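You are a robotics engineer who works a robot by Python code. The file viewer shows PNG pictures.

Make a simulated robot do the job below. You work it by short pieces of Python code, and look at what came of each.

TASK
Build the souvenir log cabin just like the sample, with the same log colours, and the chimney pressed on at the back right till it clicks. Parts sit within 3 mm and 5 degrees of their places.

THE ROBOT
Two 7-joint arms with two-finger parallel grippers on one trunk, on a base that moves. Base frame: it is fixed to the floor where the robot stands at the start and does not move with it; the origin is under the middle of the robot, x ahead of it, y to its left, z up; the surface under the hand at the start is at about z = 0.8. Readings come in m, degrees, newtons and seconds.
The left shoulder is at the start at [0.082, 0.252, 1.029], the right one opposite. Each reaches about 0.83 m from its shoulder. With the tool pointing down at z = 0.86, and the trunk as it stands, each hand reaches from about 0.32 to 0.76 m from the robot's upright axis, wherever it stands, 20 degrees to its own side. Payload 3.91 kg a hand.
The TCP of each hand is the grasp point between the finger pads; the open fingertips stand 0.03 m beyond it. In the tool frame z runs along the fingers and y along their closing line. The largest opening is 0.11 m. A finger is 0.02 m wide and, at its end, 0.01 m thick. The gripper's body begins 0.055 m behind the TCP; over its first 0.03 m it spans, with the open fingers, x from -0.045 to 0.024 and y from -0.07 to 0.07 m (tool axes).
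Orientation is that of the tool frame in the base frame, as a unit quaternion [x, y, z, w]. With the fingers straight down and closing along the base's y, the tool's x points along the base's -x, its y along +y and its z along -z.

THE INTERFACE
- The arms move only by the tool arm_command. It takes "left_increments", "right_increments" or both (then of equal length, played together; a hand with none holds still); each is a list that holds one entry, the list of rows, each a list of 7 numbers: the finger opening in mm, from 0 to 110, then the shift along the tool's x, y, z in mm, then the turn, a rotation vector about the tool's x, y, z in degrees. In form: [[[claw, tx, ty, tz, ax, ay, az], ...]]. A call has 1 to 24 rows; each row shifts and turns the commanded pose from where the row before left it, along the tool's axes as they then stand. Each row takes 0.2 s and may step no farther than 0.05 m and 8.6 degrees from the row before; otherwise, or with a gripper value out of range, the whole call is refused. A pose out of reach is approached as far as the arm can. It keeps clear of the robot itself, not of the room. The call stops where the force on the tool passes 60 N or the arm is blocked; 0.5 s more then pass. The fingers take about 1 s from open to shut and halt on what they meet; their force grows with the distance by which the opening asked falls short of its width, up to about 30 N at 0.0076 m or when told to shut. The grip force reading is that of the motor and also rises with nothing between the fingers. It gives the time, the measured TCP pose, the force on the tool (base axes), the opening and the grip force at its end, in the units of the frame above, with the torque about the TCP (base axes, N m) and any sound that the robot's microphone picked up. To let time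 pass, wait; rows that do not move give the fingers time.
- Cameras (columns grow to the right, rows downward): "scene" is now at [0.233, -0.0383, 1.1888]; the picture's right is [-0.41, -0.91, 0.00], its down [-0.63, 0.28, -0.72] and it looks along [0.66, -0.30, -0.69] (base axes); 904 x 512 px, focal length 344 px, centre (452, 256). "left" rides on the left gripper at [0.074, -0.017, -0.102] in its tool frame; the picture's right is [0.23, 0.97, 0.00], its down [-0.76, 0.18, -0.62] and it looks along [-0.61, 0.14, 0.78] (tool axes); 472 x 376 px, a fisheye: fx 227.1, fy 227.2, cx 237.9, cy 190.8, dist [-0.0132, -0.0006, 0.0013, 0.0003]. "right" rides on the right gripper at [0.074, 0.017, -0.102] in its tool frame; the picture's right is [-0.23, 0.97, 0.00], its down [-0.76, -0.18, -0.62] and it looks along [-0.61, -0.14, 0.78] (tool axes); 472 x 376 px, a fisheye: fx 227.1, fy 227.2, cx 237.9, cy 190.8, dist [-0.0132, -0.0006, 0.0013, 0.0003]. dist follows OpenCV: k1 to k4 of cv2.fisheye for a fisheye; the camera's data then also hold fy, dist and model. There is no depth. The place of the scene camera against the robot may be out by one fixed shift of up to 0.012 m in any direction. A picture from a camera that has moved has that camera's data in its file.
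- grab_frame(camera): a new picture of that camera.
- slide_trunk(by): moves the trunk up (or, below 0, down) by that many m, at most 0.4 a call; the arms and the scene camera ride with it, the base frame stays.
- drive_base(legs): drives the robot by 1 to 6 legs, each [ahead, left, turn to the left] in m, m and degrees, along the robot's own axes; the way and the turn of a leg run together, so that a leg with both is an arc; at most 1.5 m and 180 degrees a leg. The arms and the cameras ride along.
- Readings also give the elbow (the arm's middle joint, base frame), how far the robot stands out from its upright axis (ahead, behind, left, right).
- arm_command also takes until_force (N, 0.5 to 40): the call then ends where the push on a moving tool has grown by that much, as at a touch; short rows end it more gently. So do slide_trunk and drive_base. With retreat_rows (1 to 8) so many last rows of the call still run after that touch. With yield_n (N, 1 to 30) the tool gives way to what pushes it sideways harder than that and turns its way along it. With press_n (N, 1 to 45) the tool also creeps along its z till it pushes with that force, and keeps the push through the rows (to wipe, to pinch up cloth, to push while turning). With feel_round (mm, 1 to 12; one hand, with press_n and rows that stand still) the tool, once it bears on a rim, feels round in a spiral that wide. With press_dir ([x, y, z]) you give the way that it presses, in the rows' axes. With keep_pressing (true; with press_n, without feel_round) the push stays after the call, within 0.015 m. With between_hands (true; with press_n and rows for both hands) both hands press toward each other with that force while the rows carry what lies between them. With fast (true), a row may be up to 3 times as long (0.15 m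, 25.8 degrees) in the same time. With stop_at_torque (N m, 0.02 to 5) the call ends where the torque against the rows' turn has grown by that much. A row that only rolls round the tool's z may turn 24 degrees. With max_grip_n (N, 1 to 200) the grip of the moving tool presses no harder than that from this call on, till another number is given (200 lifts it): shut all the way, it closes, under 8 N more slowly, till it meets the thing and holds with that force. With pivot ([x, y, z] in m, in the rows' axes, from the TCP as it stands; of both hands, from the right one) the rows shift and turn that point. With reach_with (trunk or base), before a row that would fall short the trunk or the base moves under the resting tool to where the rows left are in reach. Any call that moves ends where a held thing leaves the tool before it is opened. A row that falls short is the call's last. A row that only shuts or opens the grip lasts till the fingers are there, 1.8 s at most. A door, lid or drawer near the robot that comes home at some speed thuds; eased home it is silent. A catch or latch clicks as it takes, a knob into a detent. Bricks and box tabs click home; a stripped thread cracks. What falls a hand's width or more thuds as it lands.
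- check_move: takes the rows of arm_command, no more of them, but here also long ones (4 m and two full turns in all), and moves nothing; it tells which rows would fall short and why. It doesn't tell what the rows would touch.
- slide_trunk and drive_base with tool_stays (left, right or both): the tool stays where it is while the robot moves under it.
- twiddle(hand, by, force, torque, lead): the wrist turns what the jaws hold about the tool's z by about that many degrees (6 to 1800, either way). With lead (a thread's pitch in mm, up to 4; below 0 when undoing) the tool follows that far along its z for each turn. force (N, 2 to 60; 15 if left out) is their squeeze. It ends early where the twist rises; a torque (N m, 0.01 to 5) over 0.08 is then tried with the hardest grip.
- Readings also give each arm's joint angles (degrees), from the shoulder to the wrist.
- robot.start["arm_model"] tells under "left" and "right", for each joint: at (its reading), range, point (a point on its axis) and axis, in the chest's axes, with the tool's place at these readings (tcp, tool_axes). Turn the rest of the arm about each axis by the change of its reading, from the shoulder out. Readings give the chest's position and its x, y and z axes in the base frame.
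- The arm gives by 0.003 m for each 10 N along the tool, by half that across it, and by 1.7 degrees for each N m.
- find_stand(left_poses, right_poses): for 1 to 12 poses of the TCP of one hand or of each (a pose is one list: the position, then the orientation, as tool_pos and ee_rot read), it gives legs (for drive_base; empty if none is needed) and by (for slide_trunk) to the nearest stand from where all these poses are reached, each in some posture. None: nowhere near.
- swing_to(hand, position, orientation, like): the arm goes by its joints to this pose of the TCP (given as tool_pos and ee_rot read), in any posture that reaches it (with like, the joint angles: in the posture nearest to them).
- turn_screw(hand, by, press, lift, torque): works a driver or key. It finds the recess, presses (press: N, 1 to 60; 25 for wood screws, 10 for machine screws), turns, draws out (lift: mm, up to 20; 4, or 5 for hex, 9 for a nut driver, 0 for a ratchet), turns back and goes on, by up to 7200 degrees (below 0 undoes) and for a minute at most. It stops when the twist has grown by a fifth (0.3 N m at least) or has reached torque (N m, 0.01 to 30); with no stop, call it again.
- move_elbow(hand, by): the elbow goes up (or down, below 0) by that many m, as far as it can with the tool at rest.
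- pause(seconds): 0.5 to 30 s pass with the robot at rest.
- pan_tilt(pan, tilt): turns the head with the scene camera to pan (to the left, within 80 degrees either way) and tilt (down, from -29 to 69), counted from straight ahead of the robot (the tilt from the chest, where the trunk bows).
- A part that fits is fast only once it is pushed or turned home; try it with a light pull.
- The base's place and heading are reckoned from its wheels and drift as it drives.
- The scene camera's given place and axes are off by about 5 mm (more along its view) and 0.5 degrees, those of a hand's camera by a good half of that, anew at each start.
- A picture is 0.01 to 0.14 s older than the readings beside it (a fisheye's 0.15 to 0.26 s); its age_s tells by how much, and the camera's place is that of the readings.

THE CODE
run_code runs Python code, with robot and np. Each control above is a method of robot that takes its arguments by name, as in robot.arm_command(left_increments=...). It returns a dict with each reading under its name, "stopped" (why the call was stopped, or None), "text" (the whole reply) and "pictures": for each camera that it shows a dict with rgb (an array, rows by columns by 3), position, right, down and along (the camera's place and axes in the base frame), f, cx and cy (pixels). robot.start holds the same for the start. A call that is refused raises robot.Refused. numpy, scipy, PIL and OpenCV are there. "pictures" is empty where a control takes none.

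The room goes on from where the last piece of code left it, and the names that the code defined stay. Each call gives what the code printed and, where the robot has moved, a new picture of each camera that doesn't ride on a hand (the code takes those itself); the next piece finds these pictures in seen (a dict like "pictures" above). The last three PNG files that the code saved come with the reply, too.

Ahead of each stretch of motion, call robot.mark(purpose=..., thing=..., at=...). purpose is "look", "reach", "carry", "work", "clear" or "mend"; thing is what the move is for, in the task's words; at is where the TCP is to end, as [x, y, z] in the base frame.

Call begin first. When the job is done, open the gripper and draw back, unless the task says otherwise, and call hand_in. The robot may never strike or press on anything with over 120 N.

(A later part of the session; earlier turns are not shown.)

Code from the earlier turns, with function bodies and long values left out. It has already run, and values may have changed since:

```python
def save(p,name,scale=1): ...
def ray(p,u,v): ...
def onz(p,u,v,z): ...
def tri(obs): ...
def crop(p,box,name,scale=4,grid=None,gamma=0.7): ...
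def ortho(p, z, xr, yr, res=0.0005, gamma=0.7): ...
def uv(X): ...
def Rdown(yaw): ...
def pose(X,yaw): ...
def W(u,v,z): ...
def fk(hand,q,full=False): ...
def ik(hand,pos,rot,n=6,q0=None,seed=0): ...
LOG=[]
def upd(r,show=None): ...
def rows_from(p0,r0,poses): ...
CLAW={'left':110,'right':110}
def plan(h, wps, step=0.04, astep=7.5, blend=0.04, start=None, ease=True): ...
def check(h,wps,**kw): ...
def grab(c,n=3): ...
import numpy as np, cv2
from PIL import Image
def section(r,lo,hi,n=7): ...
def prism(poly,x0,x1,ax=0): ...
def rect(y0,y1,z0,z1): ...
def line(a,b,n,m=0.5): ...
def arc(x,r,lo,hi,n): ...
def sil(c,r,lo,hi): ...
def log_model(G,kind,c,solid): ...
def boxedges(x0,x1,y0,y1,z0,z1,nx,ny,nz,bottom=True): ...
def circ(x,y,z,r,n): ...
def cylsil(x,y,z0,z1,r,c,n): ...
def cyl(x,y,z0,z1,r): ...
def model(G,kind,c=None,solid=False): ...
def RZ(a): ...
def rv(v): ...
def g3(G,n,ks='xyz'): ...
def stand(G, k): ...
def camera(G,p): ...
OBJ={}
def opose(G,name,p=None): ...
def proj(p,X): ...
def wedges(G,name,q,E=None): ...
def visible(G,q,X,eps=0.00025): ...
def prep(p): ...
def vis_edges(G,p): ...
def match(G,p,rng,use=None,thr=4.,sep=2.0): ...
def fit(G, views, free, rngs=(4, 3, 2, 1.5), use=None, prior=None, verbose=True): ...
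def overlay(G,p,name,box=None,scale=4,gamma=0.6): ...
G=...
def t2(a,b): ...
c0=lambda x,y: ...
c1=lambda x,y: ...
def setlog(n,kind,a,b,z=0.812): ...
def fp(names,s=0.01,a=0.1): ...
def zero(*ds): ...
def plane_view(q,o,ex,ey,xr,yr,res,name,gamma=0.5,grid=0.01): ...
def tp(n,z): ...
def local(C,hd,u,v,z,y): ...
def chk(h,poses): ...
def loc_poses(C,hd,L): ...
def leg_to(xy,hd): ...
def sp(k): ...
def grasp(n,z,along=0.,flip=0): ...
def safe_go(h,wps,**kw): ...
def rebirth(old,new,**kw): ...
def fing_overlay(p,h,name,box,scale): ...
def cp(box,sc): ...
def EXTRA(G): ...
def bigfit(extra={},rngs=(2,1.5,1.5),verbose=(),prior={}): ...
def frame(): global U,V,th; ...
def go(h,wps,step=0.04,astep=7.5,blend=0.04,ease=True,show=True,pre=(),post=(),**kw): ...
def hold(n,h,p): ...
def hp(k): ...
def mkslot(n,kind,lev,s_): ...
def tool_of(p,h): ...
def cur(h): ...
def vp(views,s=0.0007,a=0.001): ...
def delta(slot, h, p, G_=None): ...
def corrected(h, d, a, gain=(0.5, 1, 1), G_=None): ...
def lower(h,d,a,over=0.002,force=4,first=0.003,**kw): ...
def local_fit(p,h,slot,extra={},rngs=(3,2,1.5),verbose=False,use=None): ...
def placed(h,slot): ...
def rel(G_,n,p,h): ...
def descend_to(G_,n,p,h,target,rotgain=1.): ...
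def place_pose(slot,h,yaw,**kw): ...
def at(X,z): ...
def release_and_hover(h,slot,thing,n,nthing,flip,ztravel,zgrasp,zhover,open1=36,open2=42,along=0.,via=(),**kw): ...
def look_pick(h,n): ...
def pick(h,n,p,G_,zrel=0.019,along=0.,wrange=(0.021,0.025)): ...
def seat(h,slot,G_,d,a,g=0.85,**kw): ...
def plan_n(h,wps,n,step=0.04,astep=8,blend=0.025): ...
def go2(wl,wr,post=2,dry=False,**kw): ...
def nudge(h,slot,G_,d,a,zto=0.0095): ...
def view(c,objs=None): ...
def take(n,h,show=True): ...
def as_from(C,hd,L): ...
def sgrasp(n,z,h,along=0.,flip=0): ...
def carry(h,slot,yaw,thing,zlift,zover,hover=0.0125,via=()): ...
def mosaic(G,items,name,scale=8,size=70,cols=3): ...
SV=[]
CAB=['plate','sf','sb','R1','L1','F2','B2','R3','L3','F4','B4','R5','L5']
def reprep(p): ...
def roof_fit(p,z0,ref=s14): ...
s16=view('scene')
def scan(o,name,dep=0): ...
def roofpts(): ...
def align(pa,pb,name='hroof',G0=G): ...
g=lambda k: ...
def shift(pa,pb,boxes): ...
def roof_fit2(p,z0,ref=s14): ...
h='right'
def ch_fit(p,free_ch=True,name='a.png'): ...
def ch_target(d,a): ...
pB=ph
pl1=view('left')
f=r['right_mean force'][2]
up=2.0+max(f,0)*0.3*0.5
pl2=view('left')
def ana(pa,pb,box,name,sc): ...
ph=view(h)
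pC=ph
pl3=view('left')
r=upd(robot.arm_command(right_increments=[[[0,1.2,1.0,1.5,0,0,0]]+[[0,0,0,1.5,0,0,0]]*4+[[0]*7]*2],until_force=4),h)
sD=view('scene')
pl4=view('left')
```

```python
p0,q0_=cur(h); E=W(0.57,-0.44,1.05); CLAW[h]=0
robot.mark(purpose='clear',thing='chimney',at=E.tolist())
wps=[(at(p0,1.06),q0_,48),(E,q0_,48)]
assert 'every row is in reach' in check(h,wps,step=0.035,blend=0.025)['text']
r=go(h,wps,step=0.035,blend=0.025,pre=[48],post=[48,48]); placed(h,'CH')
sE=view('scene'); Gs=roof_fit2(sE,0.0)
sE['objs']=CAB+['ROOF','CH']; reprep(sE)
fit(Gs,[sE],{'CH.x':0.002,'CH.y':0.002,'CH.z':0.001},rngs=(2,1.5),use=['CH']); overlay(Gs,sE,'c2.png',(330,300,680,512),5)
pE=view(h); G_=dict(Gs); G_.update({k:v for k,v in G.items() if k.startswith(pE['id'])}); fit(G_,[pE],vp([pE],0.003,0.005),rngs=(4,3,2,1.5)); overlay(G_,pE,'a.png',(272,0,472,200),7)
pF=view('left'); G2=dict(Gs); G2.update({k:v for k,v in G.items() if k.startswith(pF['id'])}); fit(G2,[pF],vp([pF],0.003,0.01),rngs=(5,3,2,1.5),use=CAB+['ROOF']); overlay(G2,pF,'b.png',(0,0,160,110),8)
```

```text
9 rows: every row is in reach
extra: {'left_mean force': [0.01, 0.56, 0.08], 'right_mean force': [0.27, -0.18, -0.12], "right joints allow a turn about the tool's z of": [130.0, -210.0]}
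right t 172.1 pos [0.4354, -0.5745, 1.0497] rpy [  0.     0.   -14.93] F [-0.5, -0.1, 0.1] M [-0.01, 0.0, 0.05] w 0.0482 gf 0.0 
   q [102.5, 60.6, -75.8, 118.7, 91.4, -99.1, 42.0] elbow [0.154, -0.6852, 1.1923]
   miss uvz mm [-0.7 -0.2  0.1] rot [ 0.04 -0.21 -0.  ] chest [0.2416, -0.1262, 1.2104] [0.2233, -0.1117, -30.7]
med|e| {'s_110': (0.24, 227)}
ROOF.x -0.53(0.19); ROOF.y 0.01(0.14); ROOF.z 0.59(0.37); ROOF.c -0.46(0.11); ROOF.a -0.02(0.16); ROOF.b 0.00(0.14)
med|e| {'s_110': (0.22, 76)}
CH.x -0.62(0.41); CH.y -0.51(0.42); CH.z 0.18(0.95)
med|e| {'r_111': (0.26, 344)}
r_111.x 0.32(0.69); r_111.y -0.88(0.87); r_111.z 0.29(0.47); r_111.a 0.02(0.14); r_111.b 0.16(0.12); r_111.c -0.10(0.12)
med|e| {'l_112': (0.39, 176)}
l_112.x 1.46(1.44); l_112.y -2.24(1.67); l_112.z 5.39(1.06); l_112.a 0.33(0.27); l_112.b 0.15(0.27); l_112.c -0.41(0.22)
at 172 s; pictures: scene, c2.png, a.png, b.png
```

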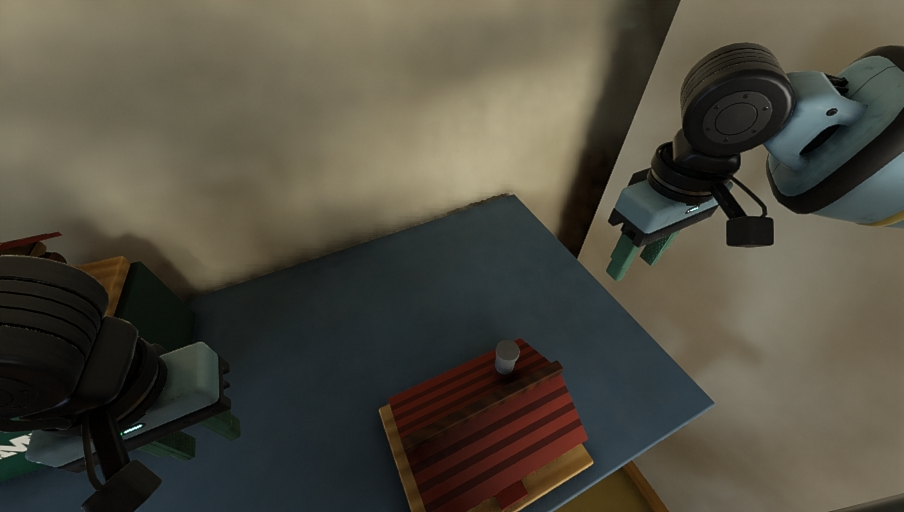

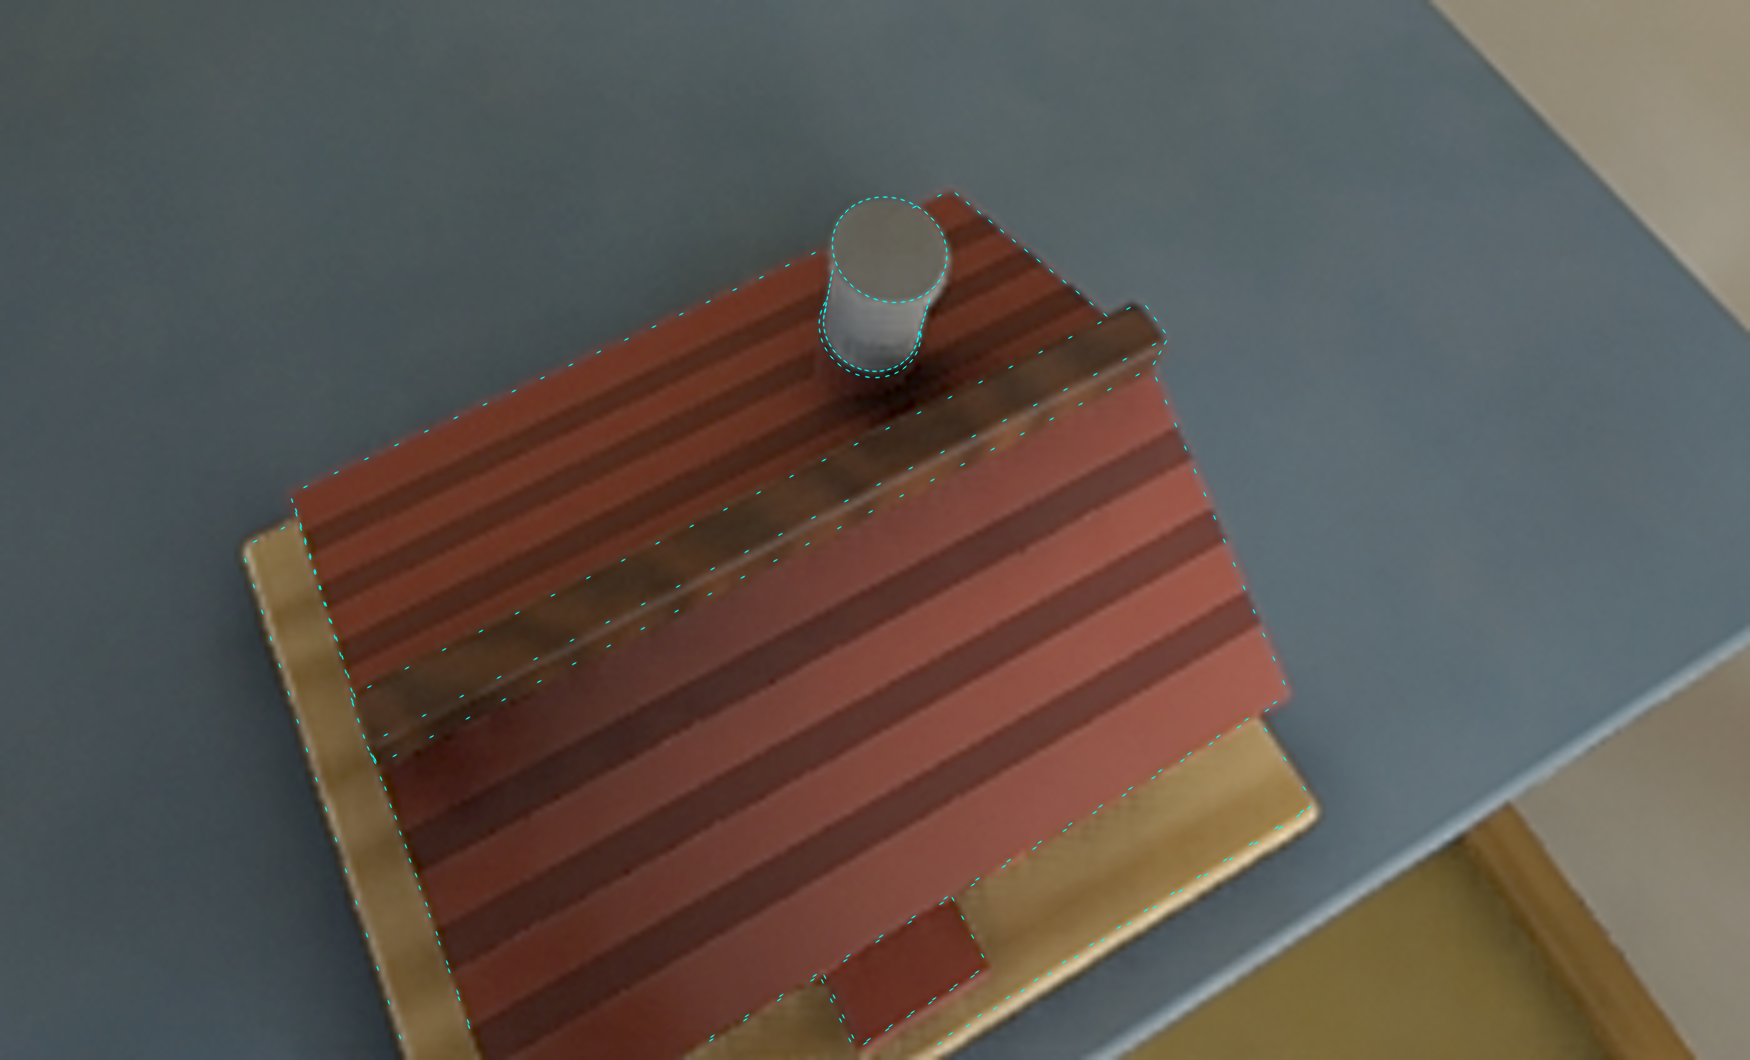

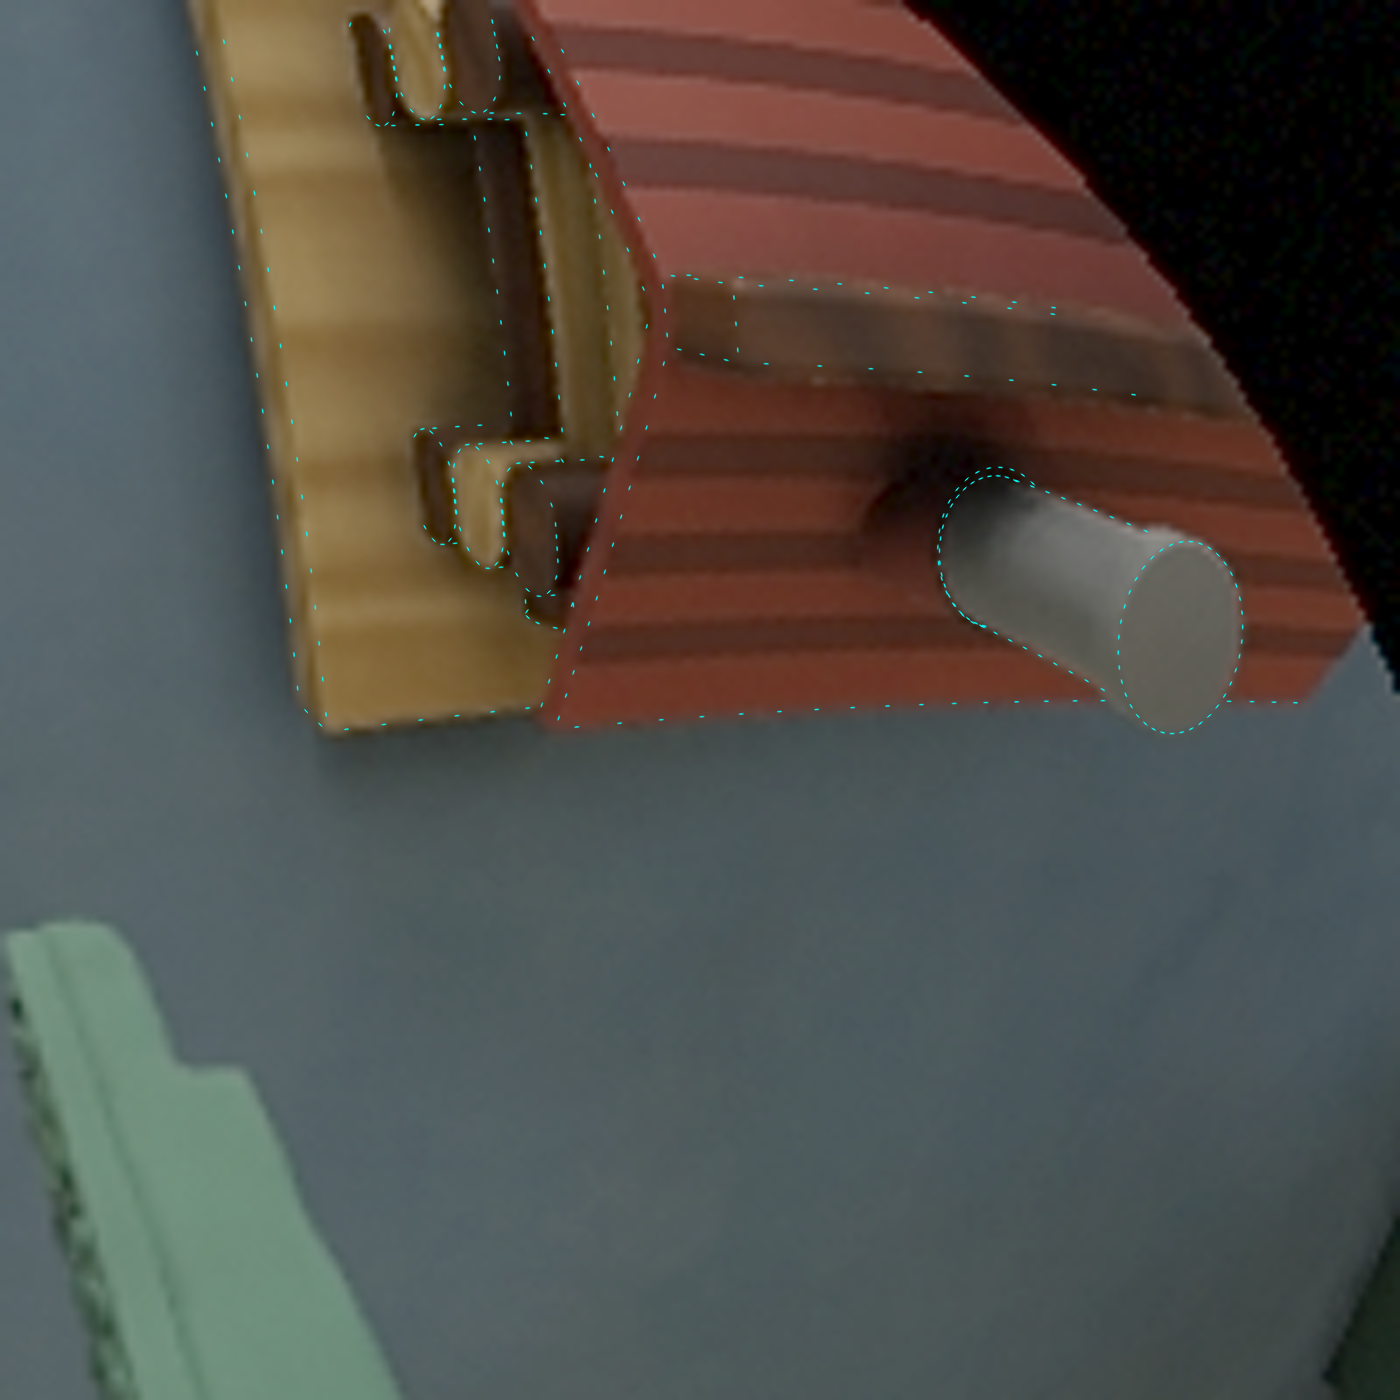

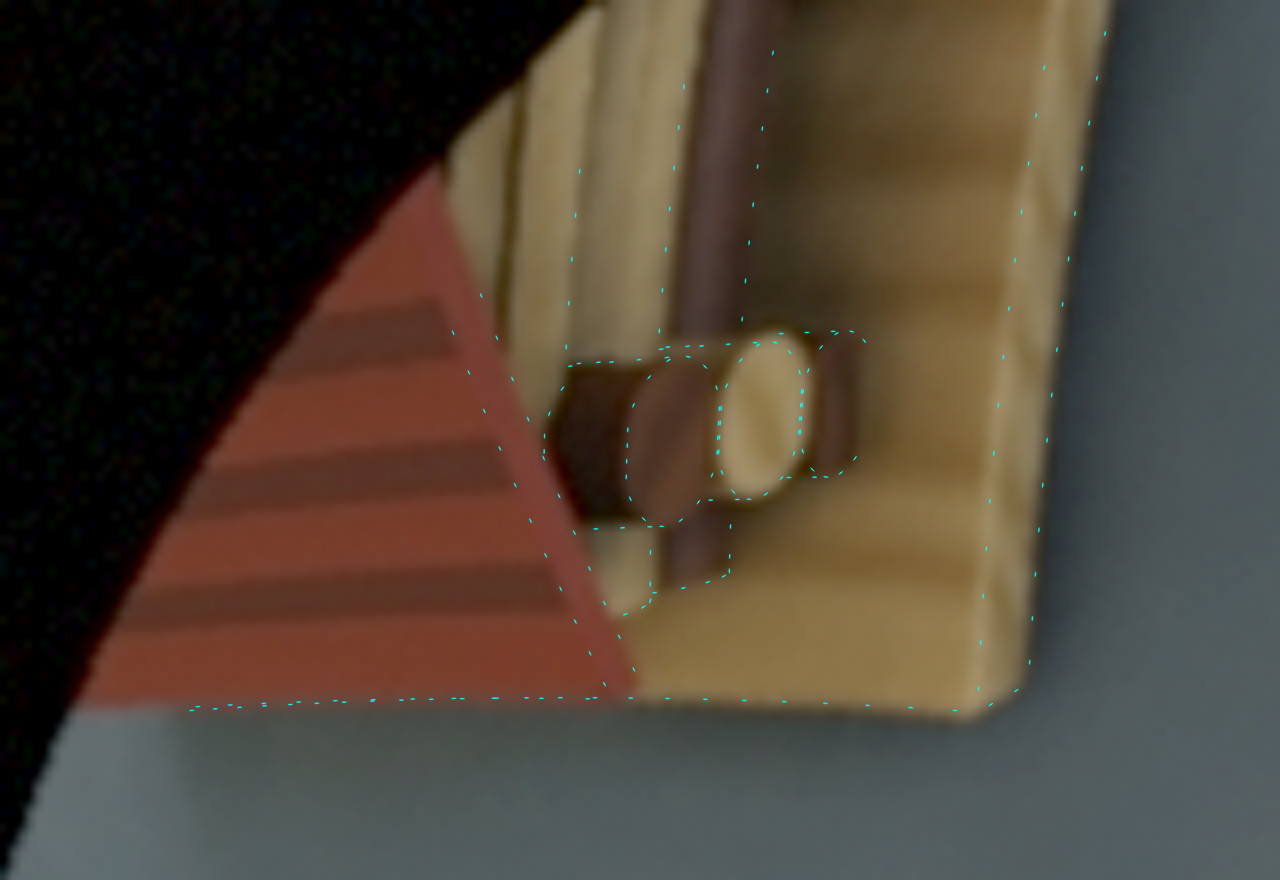

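```python
print([k for k in OBJ if k.startswith('S')])
t_=opose(G,'SROOF')[1]; tiles=[]
for p in (SV[0],SV[2],SV[3]):
    c=np.array(proj(camera(G,p),t_)).ravel()[:2]; x,y=int(c[0]),int(c[1]); im=np.pad(p['rgb'],((200,200),(200,200),(0,0)))[y+200-80:y+200+100,x+200-110:x+200+110]
    tiles.append(cv2.resize((255*(im/255.)**0.65).astype(np.uint8),None,fx=3,fy=3,interpolation=cv2.INTER_CUBIC))
Image.fromarray(np.hstack(tiles)).save('a.png')
print([ (l['time_s'],l['heard']) for l in LOG if 'heard' in l])
```

```text
['Sp', 'Ssf', 'Ssb', 'SR1', 'SL1', 'SF2', 'SB2', 'SR3', 'SL3', 'SF4', 'SB4', 'SR5', 'SL5', 'SROOF', 'SCH']
[(162.4, 'snap')]
at 172 s; pictures: a.png
```

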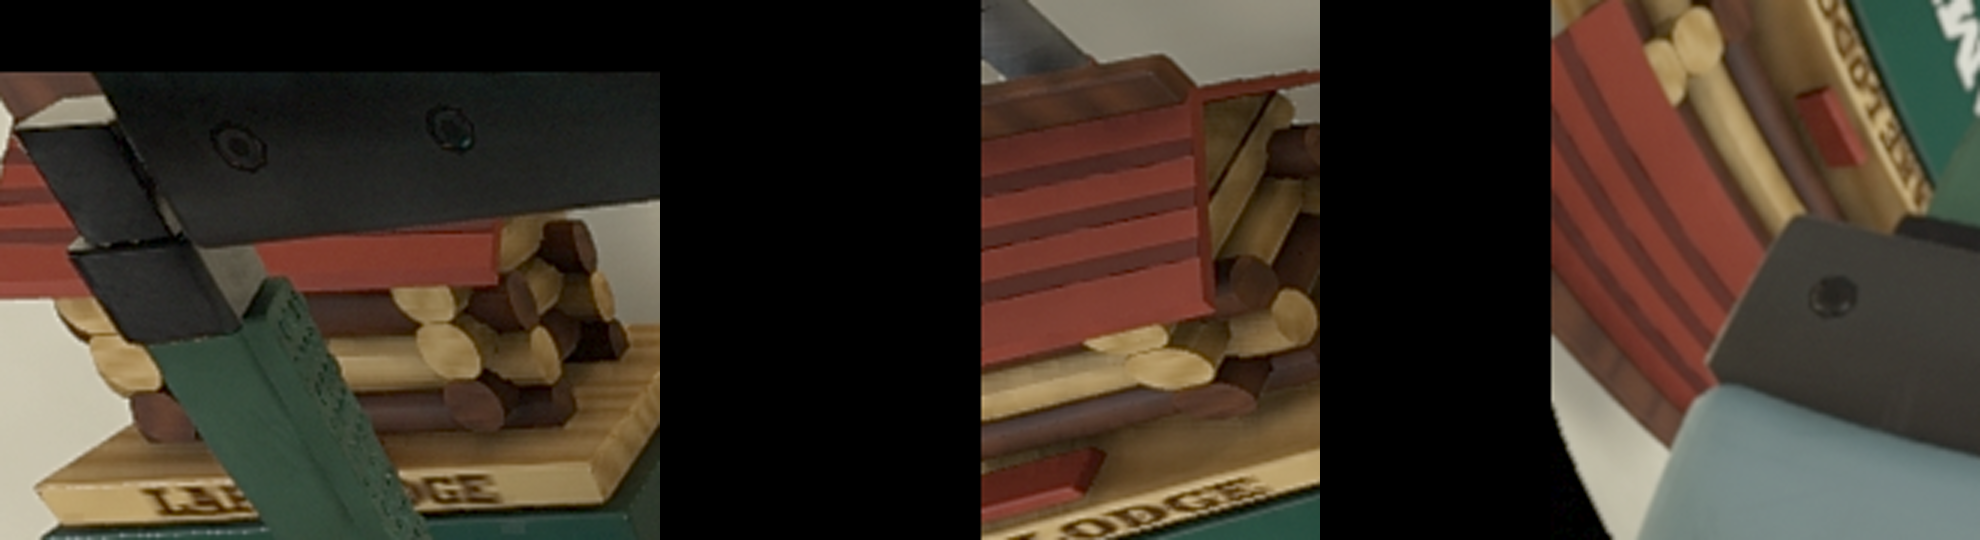

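Request:
hand_in()

```text
Handed in.
```

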